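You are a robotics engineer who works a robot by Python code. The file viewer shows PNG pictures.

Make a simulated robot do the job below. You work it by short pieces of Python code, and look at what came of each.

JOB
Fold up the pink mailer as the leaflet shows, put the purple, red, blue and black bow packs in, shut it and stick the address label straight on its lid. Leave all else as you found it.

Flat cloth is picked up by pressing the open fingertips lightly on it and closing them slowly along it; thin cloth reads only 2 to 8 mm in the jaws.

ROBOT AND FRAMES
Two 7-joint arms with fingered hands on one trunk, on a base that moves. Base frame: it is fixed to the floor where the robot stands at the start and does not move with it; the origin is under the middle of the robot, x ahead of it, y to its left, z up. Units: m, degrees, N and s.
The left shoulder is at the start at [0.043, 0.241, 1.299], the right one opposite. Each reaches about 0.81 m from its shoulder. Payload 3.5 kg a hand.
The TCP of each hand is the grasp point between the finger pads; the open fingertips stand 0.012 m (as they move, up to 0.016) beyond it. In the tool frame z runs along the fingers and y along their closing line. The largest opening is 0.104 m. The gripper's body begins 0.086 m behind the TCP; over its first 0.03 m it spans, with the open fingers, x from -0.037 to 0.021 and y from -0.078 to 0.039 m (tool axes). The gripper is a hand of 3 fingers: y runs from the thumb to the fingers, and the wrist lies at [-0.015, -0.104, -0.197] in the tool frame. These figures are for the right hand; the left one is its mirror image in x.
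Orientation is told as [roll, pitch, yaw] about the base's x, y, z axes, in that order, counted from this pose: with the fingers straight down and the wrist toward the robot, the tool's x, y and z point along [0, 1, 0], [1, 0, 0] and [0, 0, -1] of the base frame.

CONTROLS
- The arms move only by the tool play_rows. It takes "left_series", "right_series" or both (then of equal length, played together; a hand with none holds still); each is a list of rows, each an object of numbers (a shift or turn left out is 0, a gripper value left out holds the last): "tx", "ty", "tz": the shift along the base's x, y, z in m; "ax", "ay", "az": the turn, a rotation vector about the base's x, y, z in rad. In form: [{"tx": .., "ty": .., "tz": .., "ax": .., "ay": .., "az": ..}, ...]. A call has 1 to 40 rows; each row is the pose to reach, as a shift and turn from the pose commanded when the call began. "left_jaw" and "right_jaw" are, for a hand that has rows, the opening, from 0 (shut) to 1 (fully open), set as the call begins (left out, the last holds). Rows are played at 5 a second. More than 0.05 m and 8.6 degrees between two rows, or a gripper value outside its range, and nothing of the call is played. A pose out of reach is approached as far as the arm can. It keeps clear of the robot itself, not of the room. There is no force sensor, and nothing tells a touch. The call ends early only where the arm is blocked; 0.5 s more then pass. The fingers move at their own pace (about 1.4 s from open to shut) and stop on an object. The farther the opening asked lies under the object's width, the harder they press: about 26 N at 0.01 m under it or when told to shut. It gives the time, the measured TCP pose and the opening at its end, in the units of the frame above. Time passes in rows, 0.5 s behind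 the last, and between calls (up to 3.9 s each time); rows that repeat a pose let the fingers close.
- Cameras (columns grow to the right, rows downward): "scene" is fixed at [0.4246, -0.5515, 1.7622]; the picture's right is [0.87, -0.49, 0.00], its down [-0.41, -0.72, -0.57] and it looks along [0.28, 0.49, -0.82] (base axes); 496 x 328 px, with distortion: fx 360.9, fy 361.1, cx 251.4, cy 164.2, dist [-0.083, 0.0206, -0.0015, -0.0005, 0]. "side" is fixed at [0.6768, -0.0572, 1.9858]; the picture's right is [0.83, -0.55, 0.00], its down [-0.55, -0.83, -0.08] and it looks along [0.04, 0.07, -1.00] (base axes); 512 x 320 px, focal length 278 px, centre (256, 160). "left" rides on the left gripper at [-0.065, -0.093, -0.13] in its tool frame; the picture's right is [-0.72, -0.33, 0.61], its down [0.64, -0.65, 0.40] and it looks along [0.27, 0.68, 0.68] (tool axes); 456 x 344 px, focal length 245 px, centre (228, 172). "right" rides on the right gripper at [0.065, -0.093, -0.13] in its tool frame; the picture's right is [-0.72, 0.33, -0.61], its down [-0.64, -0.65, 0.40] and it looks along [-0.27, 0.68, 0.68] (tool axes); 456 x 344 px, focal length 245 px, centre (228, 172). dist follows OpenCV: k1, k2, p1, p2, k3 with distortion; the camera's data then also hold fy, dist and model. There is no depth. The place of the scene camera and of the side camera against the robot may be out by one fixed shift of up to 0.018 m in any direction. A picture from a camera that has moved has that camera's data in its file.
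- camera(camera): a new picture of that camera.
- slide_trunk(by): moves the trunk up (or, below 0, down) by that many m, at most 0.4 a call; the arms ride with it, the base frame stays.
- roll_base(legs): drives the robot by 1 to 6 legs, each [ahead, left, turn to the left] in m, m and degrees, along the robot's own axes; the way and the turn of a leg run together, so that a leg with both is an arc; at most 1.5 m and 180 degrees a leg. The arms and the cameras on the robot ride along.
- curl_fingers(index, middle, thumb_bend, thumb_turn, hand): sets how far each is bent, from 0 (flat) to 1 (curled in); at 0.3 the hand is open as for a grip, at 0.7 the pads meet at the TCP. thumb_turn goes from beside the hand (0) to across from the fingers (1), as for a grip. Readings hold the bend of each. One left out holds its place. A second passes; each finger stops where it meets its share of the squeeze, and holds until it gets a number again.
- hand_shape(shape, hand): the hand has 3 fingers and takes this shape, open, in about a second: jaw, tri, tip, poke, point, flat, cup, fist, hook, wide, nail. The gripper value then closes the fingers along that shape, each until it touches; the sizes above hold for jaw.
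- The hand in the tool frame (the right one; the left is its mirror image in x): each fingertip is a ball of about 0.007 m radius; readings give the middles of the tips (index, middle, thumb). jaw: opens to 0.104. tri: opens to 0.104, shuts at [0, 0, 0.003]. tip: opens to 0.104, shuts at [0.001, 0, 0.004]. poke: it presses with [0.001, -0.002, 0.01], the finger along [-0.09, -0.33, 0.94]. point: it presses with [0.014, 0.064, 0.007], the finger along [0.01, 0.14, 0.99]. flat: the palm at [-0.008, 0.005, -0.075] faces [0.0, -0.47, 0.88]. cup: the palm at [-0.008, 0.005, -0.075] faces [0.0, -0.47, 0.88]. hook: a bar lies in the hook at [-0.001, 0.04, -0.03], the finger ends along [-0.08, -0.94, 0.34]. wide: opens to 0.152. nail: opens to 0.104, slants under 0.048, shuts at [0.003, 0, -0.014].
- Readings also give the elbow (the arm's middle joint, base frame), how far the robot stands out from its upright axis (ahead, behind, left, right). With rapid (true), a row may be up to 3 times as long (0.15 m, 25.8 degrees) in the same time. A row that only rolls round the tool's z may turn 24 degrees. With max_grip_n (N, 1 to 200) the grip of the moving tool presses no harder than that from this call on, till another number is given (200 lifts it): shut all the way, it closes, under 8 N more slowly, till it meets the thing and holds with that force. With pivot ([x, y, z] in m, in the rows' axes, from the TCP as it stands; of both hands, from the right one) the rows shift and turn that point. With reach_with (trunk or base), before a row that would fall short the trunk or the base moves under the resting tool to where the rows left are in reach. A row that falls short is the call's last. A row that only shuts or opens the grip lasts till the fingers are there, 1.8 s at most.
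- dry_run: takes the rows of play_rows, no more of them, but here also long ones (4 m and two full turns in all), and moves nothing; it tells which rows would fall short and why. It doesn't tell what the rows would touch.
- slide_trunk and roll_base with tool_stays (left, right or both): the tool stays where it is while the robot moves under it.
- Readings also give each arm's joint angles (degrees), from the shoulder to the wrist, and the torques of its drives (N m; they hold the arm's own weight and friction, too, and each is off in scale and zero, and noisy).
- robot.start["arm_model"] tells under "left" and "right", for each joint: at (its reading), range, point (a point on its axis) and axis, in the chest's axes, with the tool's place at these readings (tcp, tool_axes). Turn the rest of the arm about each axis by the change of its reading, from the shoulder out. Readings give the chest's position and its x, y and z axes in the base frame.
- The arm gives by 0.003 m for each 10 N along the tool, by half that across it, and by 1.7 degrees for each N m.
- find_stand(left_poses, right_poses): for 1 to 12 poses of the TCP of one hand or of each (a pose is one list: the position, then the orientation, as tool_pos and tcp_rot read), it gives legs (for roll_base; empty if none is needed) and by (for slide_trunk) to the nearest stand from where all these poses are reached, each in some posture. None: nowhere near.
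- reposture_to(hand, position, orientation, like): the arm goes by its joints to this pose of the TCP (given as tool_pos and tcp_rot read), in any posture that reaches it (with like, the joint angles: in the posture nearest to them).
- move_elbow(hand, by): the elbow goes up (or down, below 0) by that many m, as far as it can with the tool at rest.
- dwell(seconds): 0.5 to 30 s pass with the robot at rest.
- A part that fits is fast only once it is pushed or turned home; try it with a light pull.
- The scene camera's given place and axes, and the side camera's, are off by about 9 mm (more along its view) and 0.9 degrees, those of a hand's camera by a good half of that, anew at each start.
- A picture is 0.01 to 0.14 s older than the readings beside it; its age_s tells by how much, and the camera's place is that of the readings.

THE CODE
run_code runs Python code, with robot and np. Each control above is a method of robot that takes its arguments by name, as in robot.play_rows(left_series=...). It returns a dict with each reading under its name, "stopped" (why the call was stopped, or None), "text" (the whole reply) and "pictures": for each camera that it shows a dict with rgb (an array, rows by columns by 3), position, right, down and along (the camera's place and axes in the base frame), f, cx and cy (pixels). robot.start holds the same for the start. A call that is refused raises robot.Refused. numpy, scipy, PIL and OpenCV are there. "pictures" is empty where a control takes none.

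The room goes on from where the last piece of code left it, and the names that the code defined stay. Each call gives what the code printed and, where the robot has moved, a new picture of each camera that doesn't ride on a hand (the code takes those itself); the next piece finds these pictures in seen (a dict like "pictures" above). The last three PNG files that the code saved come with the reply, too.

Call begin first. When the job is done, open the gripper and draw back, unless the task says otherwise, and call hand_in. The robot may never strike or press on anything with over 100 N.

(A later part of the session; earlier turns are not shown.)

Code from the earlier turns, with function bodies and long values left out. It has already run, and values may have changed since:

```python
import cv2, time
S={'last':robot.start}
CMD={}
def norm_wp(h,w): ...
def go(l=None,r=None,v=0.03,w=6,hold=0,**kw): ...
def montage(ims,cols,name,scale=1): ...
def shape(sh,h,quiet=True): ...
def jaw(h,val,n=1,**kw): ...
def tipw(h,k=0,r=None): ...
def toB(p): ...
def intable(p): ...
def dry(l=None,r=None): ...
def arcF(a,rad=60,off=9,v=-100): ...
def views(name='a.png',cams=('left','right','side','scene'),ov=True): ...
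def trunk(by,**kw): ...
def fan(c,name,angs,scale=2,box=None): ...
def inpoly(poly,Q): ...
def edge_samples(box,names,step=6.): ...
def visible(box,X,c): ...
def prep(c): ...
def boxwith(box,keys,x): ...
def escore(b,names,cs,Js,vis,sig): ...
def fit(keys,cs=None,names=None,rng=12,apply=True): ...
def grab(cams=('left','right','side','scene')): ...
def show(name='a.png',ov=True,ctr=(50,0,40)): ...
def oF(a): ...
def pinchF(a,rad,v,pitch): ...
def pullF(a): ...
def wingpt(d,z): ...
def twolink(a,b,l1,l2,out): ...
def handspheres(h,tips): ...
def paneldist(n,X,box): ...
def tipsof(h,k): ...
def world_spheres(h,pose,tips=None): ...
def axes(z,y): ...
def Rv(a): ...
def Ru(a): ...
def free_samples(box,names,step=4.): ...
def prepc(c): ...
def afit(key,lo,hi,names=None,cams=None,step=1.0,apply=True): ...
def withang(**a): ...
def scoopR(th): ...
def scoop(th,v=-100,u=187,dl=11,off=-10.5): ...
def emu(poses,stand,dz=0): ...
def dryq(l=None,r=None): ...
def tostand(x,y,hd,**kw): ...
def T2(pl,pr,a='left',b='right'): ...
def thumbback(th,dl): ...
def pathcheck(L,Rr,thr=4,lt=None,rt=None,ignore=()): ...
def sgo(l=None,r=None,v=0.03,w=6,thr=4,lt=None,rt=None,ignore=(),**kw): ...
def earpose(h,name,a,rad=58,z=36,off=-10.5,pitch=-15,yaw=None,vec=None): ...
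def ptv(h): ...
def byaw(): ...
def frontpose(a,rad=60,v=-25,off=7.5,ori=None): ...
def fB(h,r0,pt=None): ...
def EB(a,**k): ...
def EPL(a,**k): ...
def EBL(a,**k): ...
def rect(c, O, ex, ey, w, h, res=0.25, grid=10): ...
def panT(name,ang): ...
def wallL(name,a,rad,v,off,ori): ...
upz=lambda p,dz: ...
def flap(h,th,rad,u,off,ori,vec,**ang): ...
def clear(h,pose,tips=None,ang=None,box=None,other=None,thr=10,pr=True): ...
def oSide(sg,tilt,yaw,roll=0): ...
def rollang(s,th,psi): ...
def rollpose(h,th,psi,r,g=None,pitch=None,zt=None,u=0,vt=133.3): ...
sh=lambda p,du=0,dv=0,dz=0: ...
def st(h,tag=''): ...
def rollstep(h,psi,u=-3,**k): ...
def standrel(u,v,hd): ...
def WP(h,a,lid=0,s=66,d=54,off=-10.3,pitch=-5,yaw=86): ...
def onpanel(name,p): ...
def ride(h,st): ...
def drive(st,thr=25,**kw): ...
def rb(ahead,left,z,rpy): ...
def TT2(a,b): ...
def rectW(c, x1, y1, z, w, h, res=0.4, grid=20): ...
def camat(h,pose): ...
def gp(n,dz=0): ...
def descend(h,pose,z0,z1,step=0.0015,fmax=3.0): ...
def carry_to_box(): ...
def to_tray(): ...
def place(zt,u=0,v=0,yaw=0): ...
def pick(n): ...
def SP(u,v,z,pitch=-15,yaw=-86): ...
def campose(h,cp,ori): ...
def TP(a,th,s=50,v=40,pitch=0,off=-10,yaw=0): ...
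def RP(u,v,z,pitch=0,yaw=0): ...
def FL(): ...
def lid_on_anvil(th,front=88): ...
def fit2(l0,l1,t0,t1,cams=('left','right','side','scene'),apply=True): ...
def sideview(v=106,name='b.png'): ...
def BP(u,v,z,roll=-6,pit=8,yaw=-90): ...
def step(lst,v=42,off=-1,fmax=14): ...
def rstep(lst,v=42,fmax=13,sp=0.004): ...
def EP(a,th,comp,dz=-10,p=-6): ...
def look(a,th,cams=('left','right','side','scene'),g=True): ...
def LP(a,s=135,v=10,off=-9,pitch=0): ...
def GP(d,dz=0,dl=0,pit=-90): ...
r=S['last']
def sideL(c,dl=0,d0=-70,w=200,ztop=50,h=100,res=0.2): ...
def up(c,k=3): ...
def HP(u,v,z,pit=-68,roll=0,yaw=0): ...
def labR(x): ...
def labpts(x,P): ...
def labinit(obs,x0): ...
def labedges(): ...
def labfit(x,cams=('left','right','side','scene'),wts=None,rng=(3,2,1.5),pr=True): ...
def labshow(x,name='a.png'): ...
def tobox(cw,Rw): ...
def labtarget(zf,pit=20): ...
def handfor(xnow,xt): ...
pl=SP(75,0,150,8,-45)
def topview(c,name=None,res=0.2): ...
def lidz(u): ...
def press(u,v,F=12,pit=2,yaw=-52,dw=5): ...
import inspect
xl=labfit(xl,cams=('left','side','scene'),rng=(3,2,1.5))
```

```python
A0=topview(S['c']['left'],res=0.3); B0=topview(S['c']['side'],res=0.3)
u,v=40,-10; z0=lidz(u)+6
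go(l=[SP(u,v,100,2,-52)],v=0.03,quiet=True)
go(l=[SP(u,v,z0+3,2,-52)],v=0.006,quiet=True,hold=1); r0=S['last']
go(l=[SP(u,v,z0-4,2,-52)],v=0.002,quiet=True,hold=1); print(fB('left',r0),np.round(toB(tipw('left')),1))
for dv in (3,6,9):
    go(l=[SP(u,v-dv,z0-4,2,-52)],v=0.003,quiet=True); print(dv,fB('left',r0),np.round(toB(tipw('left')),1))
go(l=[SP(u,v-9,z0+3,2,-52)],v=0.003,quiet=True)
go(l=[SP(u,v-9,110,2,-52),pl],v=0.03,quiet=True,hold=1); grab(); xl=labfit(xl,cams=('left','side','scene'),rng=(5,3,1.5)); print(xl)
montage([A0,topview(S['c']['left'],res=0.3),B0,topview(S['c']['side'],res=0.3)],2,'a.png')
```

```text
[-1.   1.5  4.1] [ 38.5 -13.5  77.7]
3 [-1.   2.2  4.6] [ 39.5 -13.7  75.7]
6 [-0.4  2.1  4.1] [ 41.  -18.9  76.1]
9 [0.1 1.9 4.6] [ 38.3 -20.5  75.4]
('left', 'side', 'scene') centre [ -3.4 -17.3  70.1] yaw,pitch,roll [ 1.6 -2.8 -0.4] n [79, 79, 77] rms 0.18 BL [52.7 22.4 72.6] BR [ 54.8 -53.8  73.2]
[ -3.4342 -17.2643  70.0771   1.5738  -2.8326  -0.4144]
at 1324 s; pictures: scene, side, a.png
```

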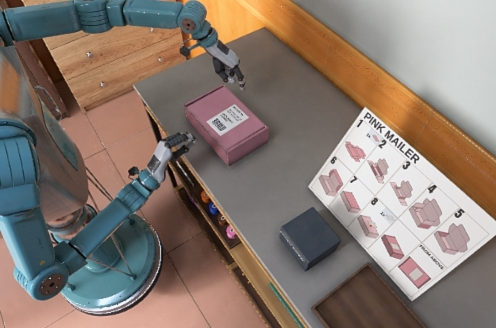

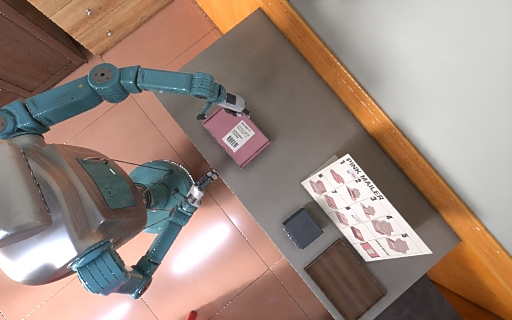

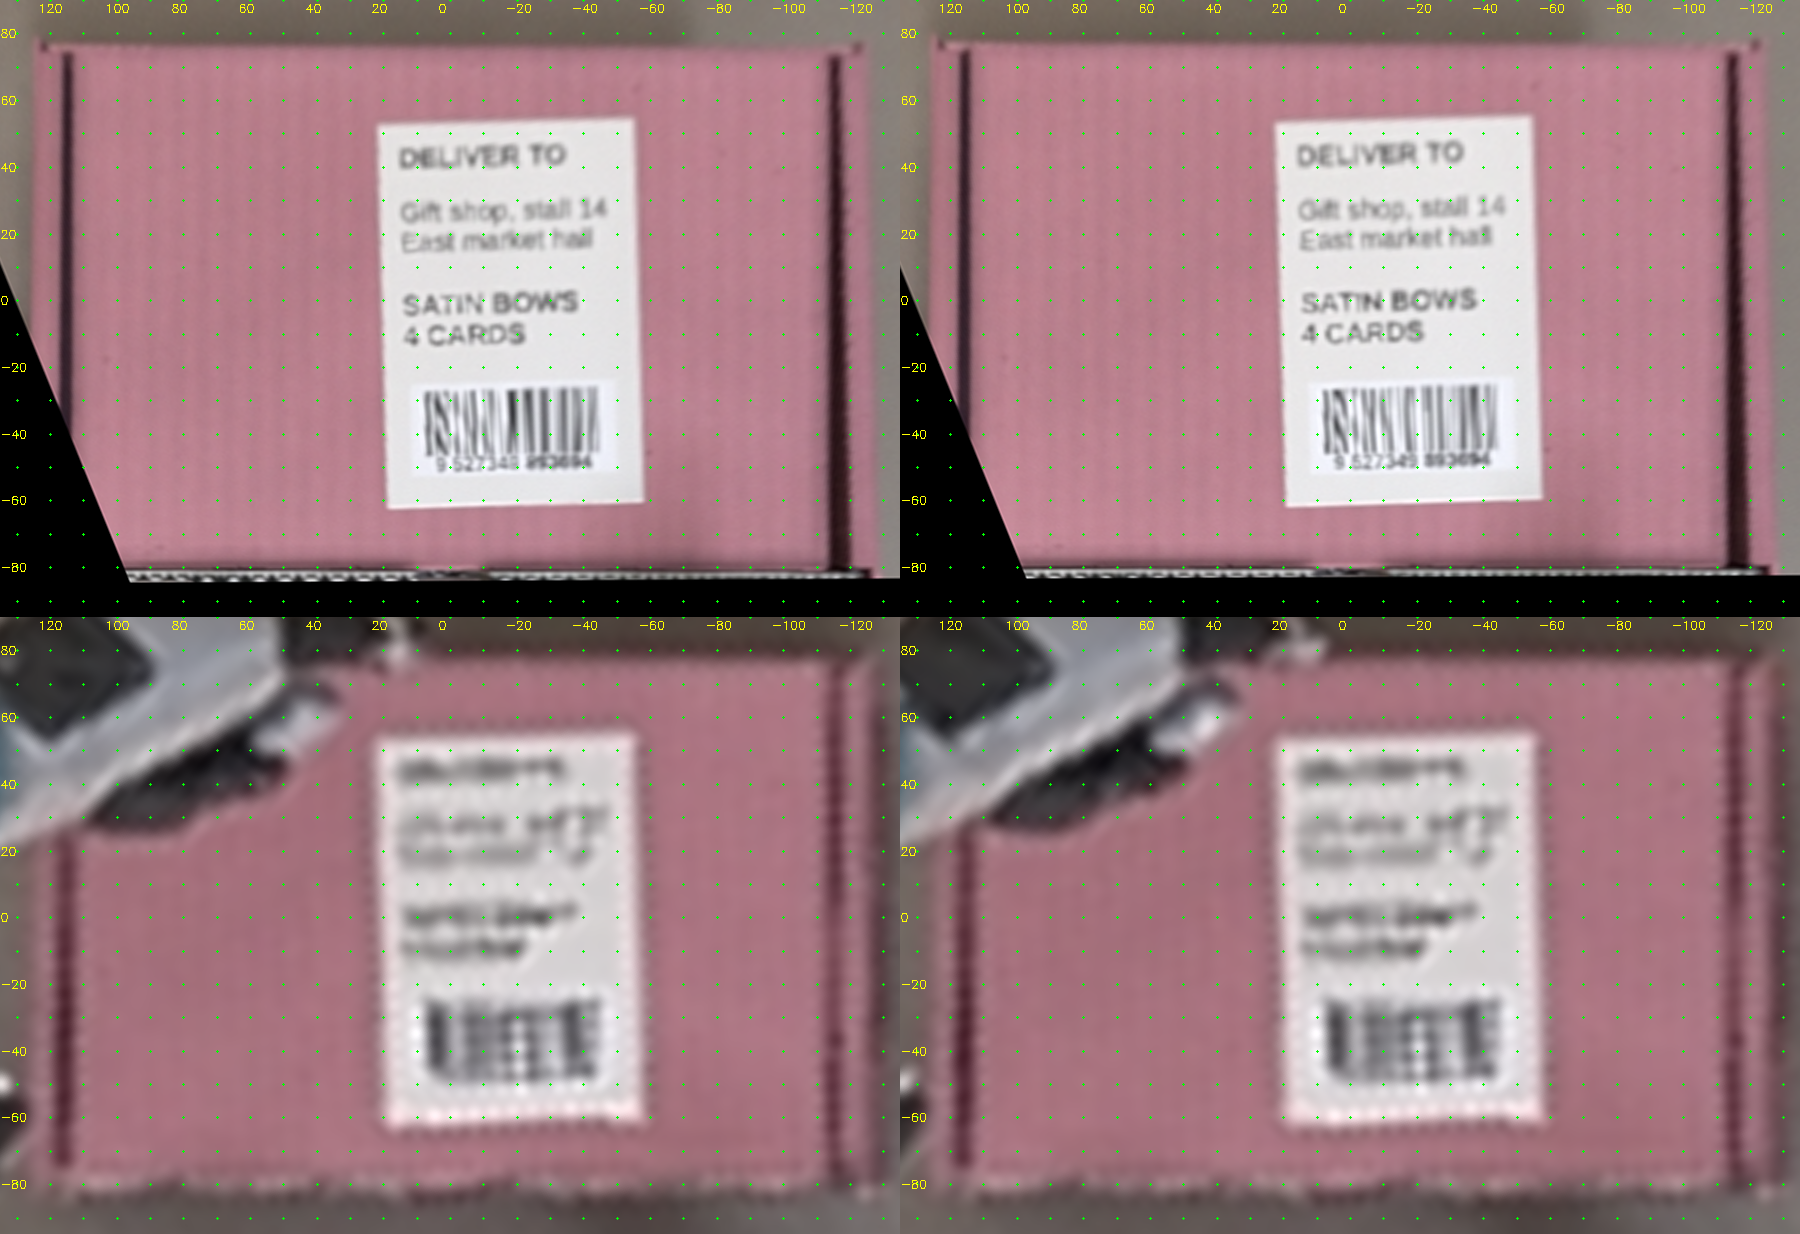

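```python
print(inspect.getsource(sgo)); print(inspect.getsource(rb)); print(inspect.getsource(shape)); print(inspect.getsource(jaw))
from PIL import Image
grab()
montage([up(S['c']['left']['rgb'],2),up(S['c']['right']['rgb'],2)],2,'a.png')
```

```text
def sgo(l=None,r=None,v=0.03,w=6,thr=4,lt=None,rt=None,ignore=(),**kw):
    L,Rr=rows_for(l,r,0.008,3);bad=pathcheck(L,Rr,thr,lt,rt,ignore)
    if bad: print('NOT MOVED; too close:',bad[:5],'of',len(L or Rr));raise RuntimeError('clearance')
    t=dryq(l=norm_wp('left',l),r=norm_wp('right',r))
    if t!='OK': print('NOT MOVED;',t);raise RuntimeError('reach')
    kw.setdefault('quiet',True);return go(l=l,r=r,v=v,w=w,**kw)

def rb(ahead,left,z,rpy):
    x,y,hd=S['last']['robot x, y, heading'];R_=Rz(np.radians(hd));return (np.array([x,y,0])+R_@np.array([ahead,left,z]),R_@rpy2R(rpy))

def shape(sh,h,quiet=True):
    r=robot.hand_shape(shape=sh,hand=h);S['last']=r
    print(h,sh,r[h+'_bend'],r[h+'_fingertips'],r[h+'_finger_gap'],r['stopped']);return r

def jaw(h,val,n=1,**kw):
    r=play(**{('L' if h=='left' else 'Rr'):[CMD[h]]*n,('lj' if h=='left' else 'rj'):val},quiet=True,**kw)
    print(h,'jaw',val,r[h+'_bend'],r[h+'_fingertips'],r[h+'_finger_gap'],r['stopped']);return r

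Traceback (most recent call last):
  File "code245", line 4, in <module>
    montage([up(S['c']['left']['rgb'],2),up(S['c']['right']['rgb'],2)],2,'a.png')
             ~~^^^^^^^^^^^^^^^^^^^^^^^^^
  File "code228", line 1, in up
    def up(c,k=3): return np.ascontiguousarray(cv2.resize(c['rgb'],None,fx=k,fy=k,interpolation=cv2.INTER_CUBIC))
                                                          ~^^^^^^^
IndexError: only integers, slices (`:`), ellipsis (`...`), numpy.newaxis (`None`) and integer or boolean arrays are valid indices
at 1324 s; pictures: none, as the robot has not moved
```

```python
montage([up(S['c']['left'],2),up(S['c']['right'],2)],2,'a.png')
Lw=[sh(pl,0,20,50),rb(0.40,0.33,1.05,[0,0,-35])]
Rw=[sh(CMD['right'],-30,-40,20),rb(0.40,-0.27,1.0,[0,-60,0])]
print(dryq(l=norm_wp('left',Lw))); print(dryq(r=norm_wp('right',Rw)))
```

```text
OK
OK
at 1324 s; pictures: scene, side, a.png
```

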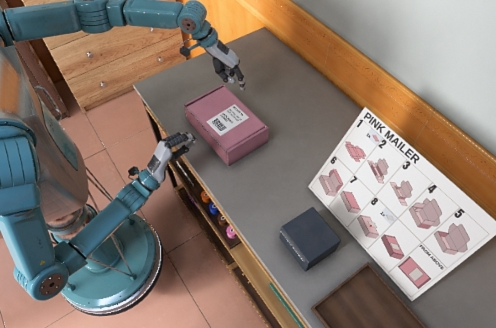

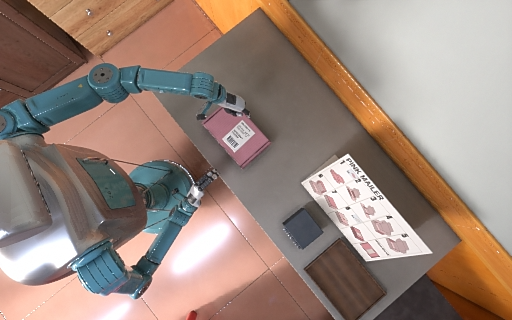

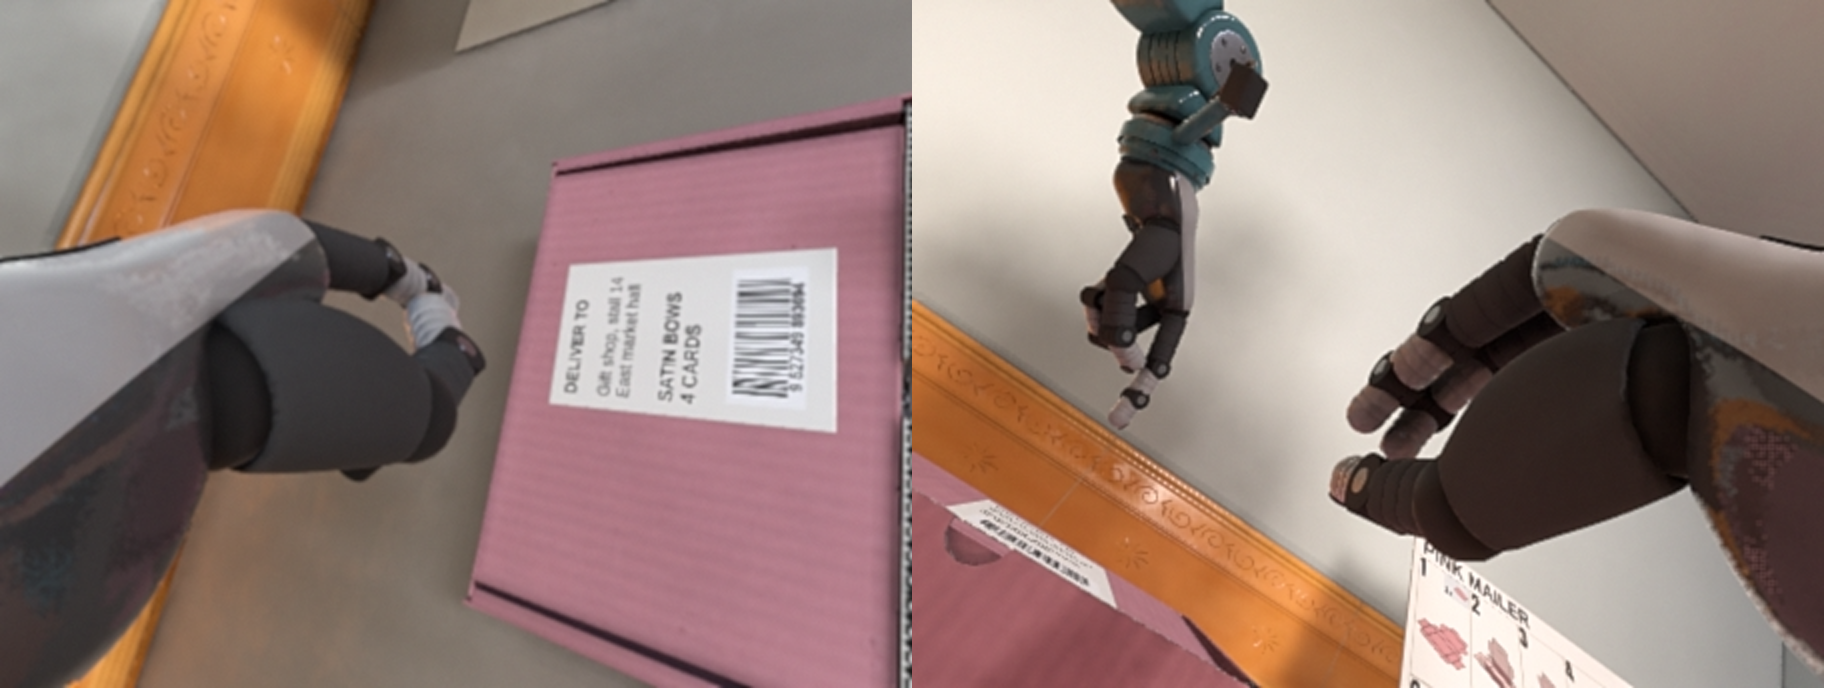

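```python
sgo(r=Rw,v=0.06,w=10); print(S['last']['stopped'],S['last']['right_tool_pos'])
sgo(l=Lw,v=0.06,w=10); print(S['last']['stopped'],S['last']['left_tool_pos'])
shape('jaw','left'); jaw('left',1.0); jaw('right',1.0)
r=robot.dwell(seconds=15); S['last']=r
grab()
xl=labfit(xl,cams=('side','scene'),rng=(3,2,1.5))
st=robot.start['pictures']
montage([up(st['scene'],2),up(S['c']['scene'],2),up(st['side'],2)[:, :992],up(S['c']['side'],2)[:, :992]],2,'a.png')
montage([topview(S['c']['side'],res=0.3),topview(S['c']['scene'],res=0.3)],2,'b.png')
print(r['text'][:900])
```

```text
Traceback (most recent call last):
  File "code247", line 1, in <module>
    sgo(r=Rw,v=0.06,w=10); print(S['last']['stopped'],S['last']['right_tool_pos'])
    ~~~^^^^^^^^^^^^^^^^^^
  File "code71", line 19, in sgo
    kw.setdefault('quiet',True);return go(l=l,r=r,v=v,w=w,**kw)
                                       ~~^^^^^^^^^^^^^^^^^^^^^^
  File "code4", line 60, in go
    return play(L,Rr,**kw)
  File "code4", line 24, in play
    r=robot.play_rows(**a); S['last']=r
Refused: row 1 steps farther than a row can; nothing moved
at 1324 s; pictures: scene, side
```

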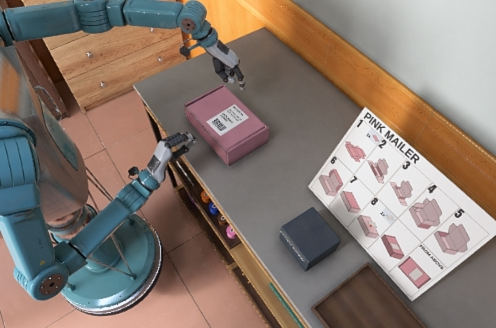

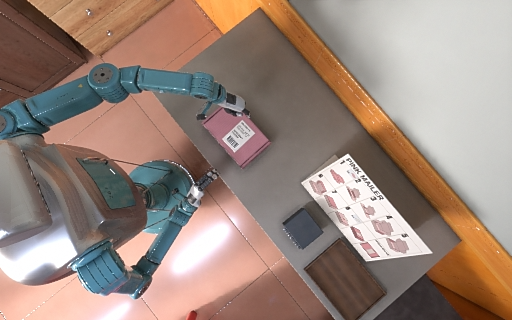

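```python
sgo(r=Rw,v=0.02,w=4); print(S['last']['stopped'],S['last']['right_tool_pos'])
sgo(l=Lw,v=0.02,w=4); print(S['last']['stopped'],S['last']['left_tool_pos'])
shape('jaw','left'); jaw('left',1.0); jaw('right',1.0)
r=robot.dwell(seconds=15); S['last']=r
grab()
xl=labfit(xl,cams=('side','scene'),rng=(3,2,1.5))
st=robot.start['pictures']
montage([up(st['scene'],2),up(S['c']['scene'],2),np.ascontiguousarray(up(st['side'],2)[:, :992]),np.ascontiguousarray(up(S['c']['side'],2)[:, :992])],2,'a.png')
montage([topview(S['c']['side'],res=0.3),topview(S['c']['scene'],res=0.3)],2,'b.png')
print(r['text'][:900])
```

```text
None [0.5422, -0.0241, 1.0002]
None [0.5098, 0.5741, 1.0491]
left jaw [0.3, 0.33, 0.34, 0.97] [[-0.0051, 0.0592, 0.0034], [0.0111, 0.0549, 0.0038], [-0.0007, -0.0547, 0.0026]] 0.0949 None
left jaw 1.0 [0.3, 0.3, 0.35, 0.97] [[-0.0051, 0.0592, 0.0034], [0.0111, 0.059, 0.0041], [0.0005, -0.0585, 0.002]] 0.0959 None
right jaw 1.0 [0.3, 0.3, 0.33, 0.97] [[0.0053, 0.0587, 0.0033], [-0.0117, 0.0591, 0.0033], [-0.0005, -0.0605, 0.0018]] 0.0984 None
('side', 'scene') centre [ -3.1 -17.9  70.4] yaw,pitch,roll [ 1.6 -2.4  0.3] n [79, 78] rms 0.1 BL [53.  21.8 73. ] BR [ 55.2 -54.5  72.7]
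time: 1352.8
left_tool_pos: [0.5101, 0.574, 1.0488]
left_tcp_rot: [-0.2, 0.4, -32.3]
left_finger_gap: 0.0959
left_shape: jaw
left_bend: [0.3, 0.3, 0.35, 0.97]
left_fingertips: [[-0.0051, 0.0592, 0.0034], [0.0111, 0.059, 0.0041], [0.0005, -0.0585, 0.002]]
left_joint angles: [85.3, 92.2, -70.0, 127.7, 94.8, -59.5, 1.1]
left_joint torques: [4.16, 1.35, 6.43, -0.22, 0.04, 0.43, -0.02]
left_elbow: [0.1829, 0.7713, 1.2135]
right_tool_pos: [0.5422, -0.024, 1.0002]
right_tcp_rot: [0.2, -60.1, 2.6]
right_finger_gap: 0.0984
right_shape: jaw
right_bend: [0.3, 0.3, 0.33, 0.97]
right_fingertips: [[0.0053, 0.0587, 0.0033], [-0.0117, 0.0591, 0.0033], [-0.0005, -0.0605, 0.0018]]
right_joint angles: [-29.4, -1.4, 11.8, 144.0, 44.8, -13.6, -36.7]
right_joint torques: [-1.0, 0.55, 0.12, 6.77, 0.22, 1.01, 0.03]
right_elbow: [0.0473, -0.0158, 0.9491]
trunk travel left (down, up): [-0.305, 0.449]
robot x, y,
at 1353 s; pictures: scene, side, a.png, b.png
```

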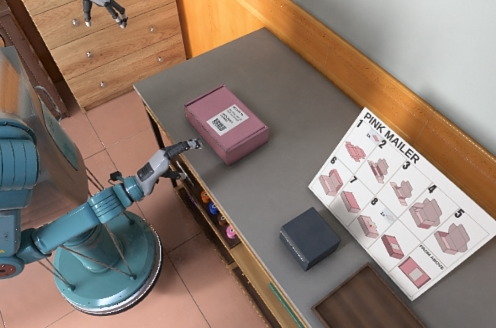

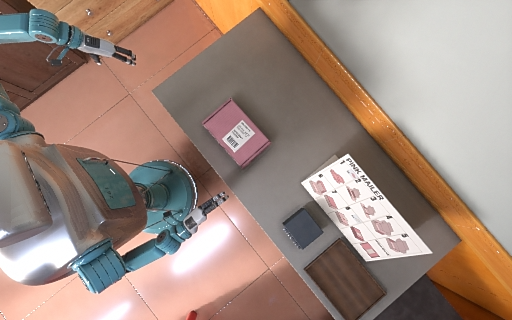

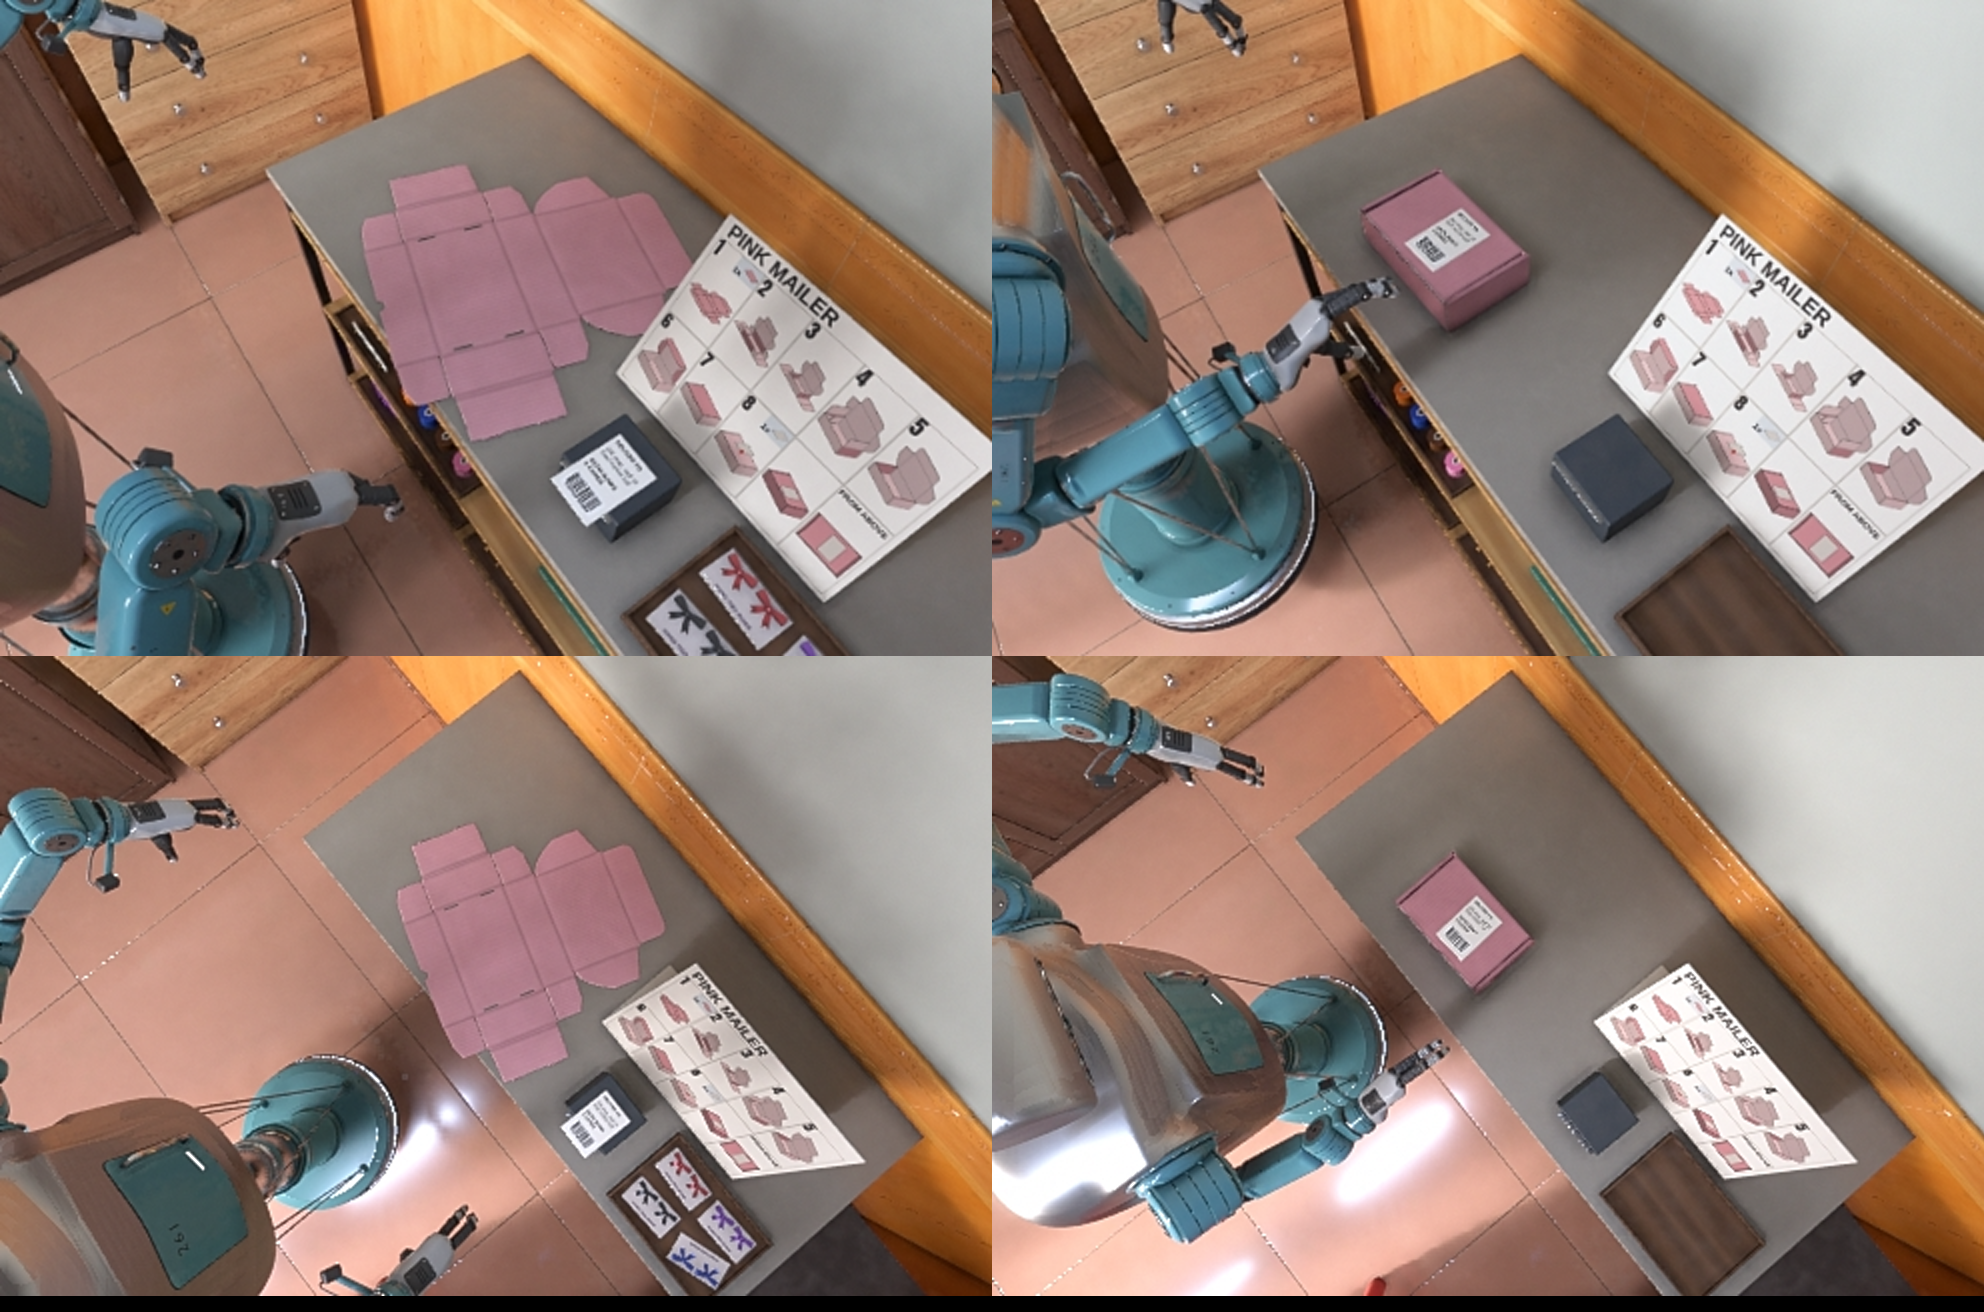

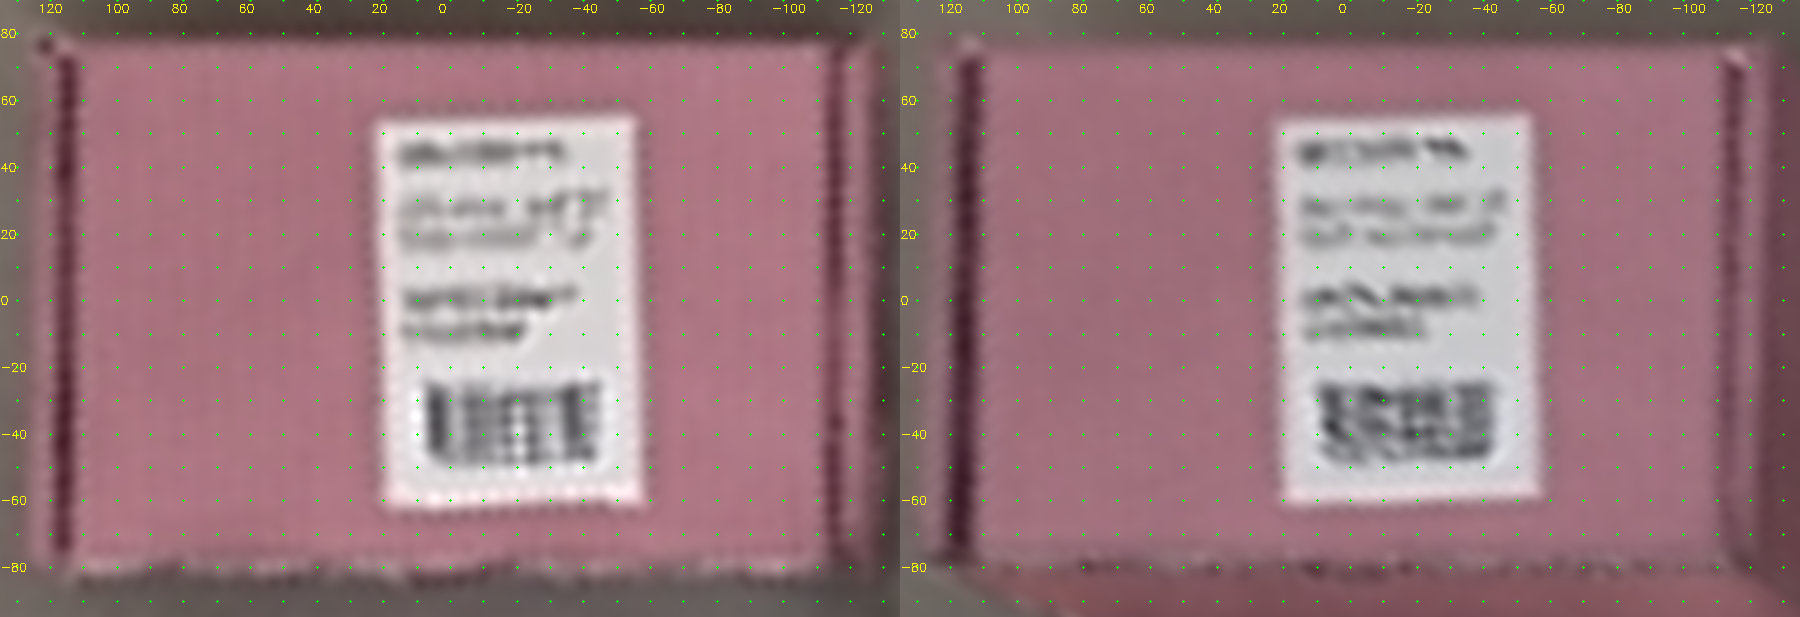

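```python
def crop(c,x0,x1,y0,y1,k=6): return np.ascontiguousarray(cv2.resize(c['rgb'][y0:y1,x0:x1],None,fx=k,fy=k,interpolation=cv2.INTER_CUBIC))
montage([crop(st['side'],130,280,240,320),crop(S['c']['side'],130,280,240,320)],2,'a.png')
montage([up(st['left'],2),up(st['right'],2)],2,'b.png') if 'left' in st else print(list(st))
import os,glob
fs=sorted(glob.glob('/workdir/runs/start0/*'))
print(len(fs),fs[:12],fs[-5:])
c=S['c']['side']; d=np.array(c['along'])+np.array(c['right'])*(192-c['cx'])/c['f']+np.array(c['down'])*(315-c['cy'])/c['f']
for z in (0,0.4,0.8,1.2): print(z,np.round(np.array(c['position'])+d*(z-c['position'][2])/d[2],2))
```

```text
6 ['/workdir/runs/start0/a.png', '/workdir/runs/start0/b.png', '/workdir/runs/start0/c.png', '/workdir/runs/start0/now.json', '/workdir/runs/start0/pics', '/workdir/runs/start0/printed.txt'] ['/workdir/runs/start0/b.png', '/workdir/runs/start0/c.png', '/workdir/runs/start0/now.json', '/workdir/runs/start0/pics', '/workdir/runs/start0/printed.txt']
0 [-0.17 -0.55 -0.  ]
0.4 [-0.   -0.45  0.4 ]
0.8 [ 0.17 -0.35  0.8 ]
1.2 [ 0.34 -0.25  1.2 ]
at 1353 s; pictures: a.png, b.png
```

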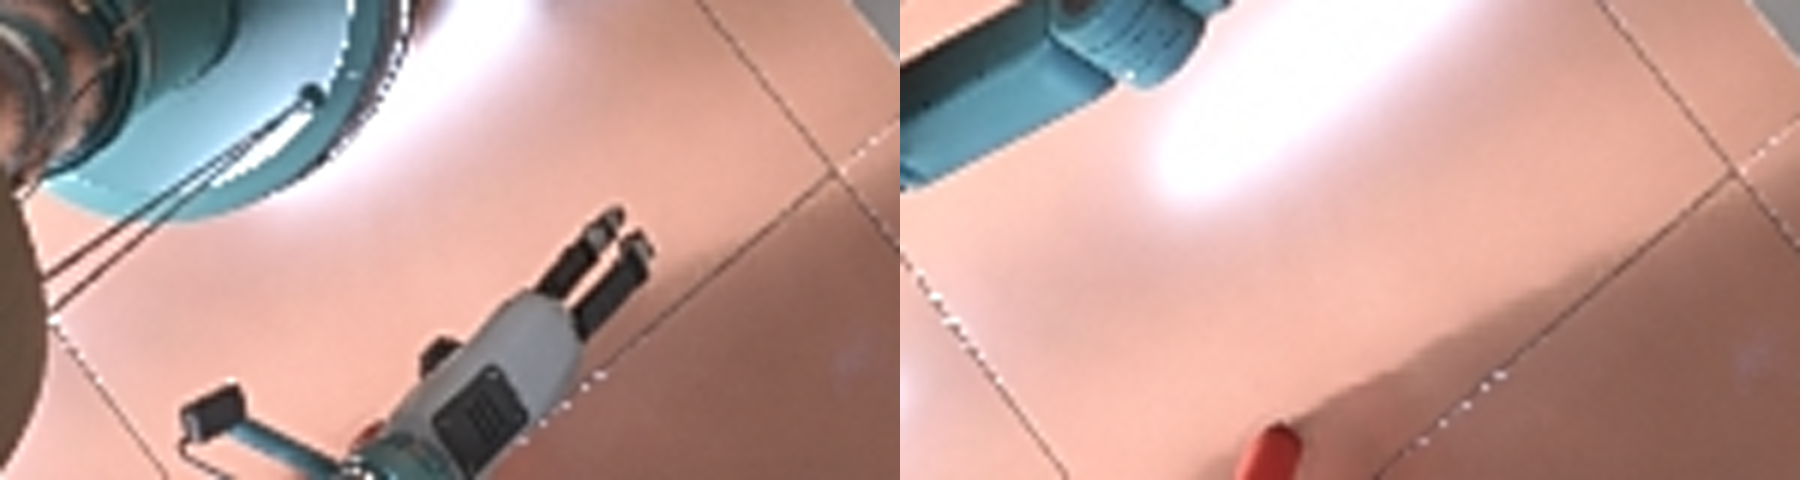

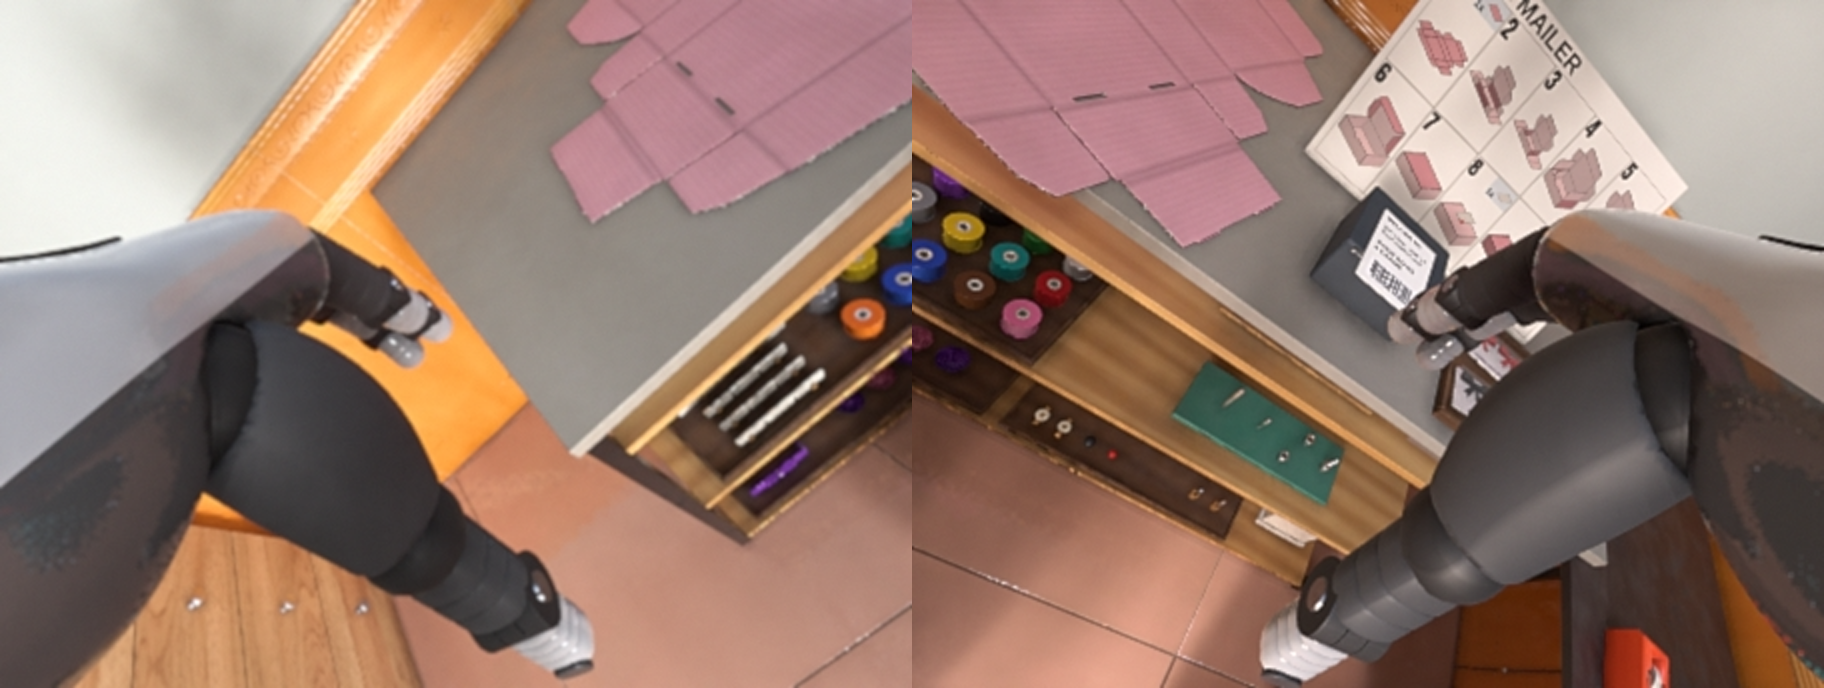

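Request:
hand_in()

```text
Handed in.
```

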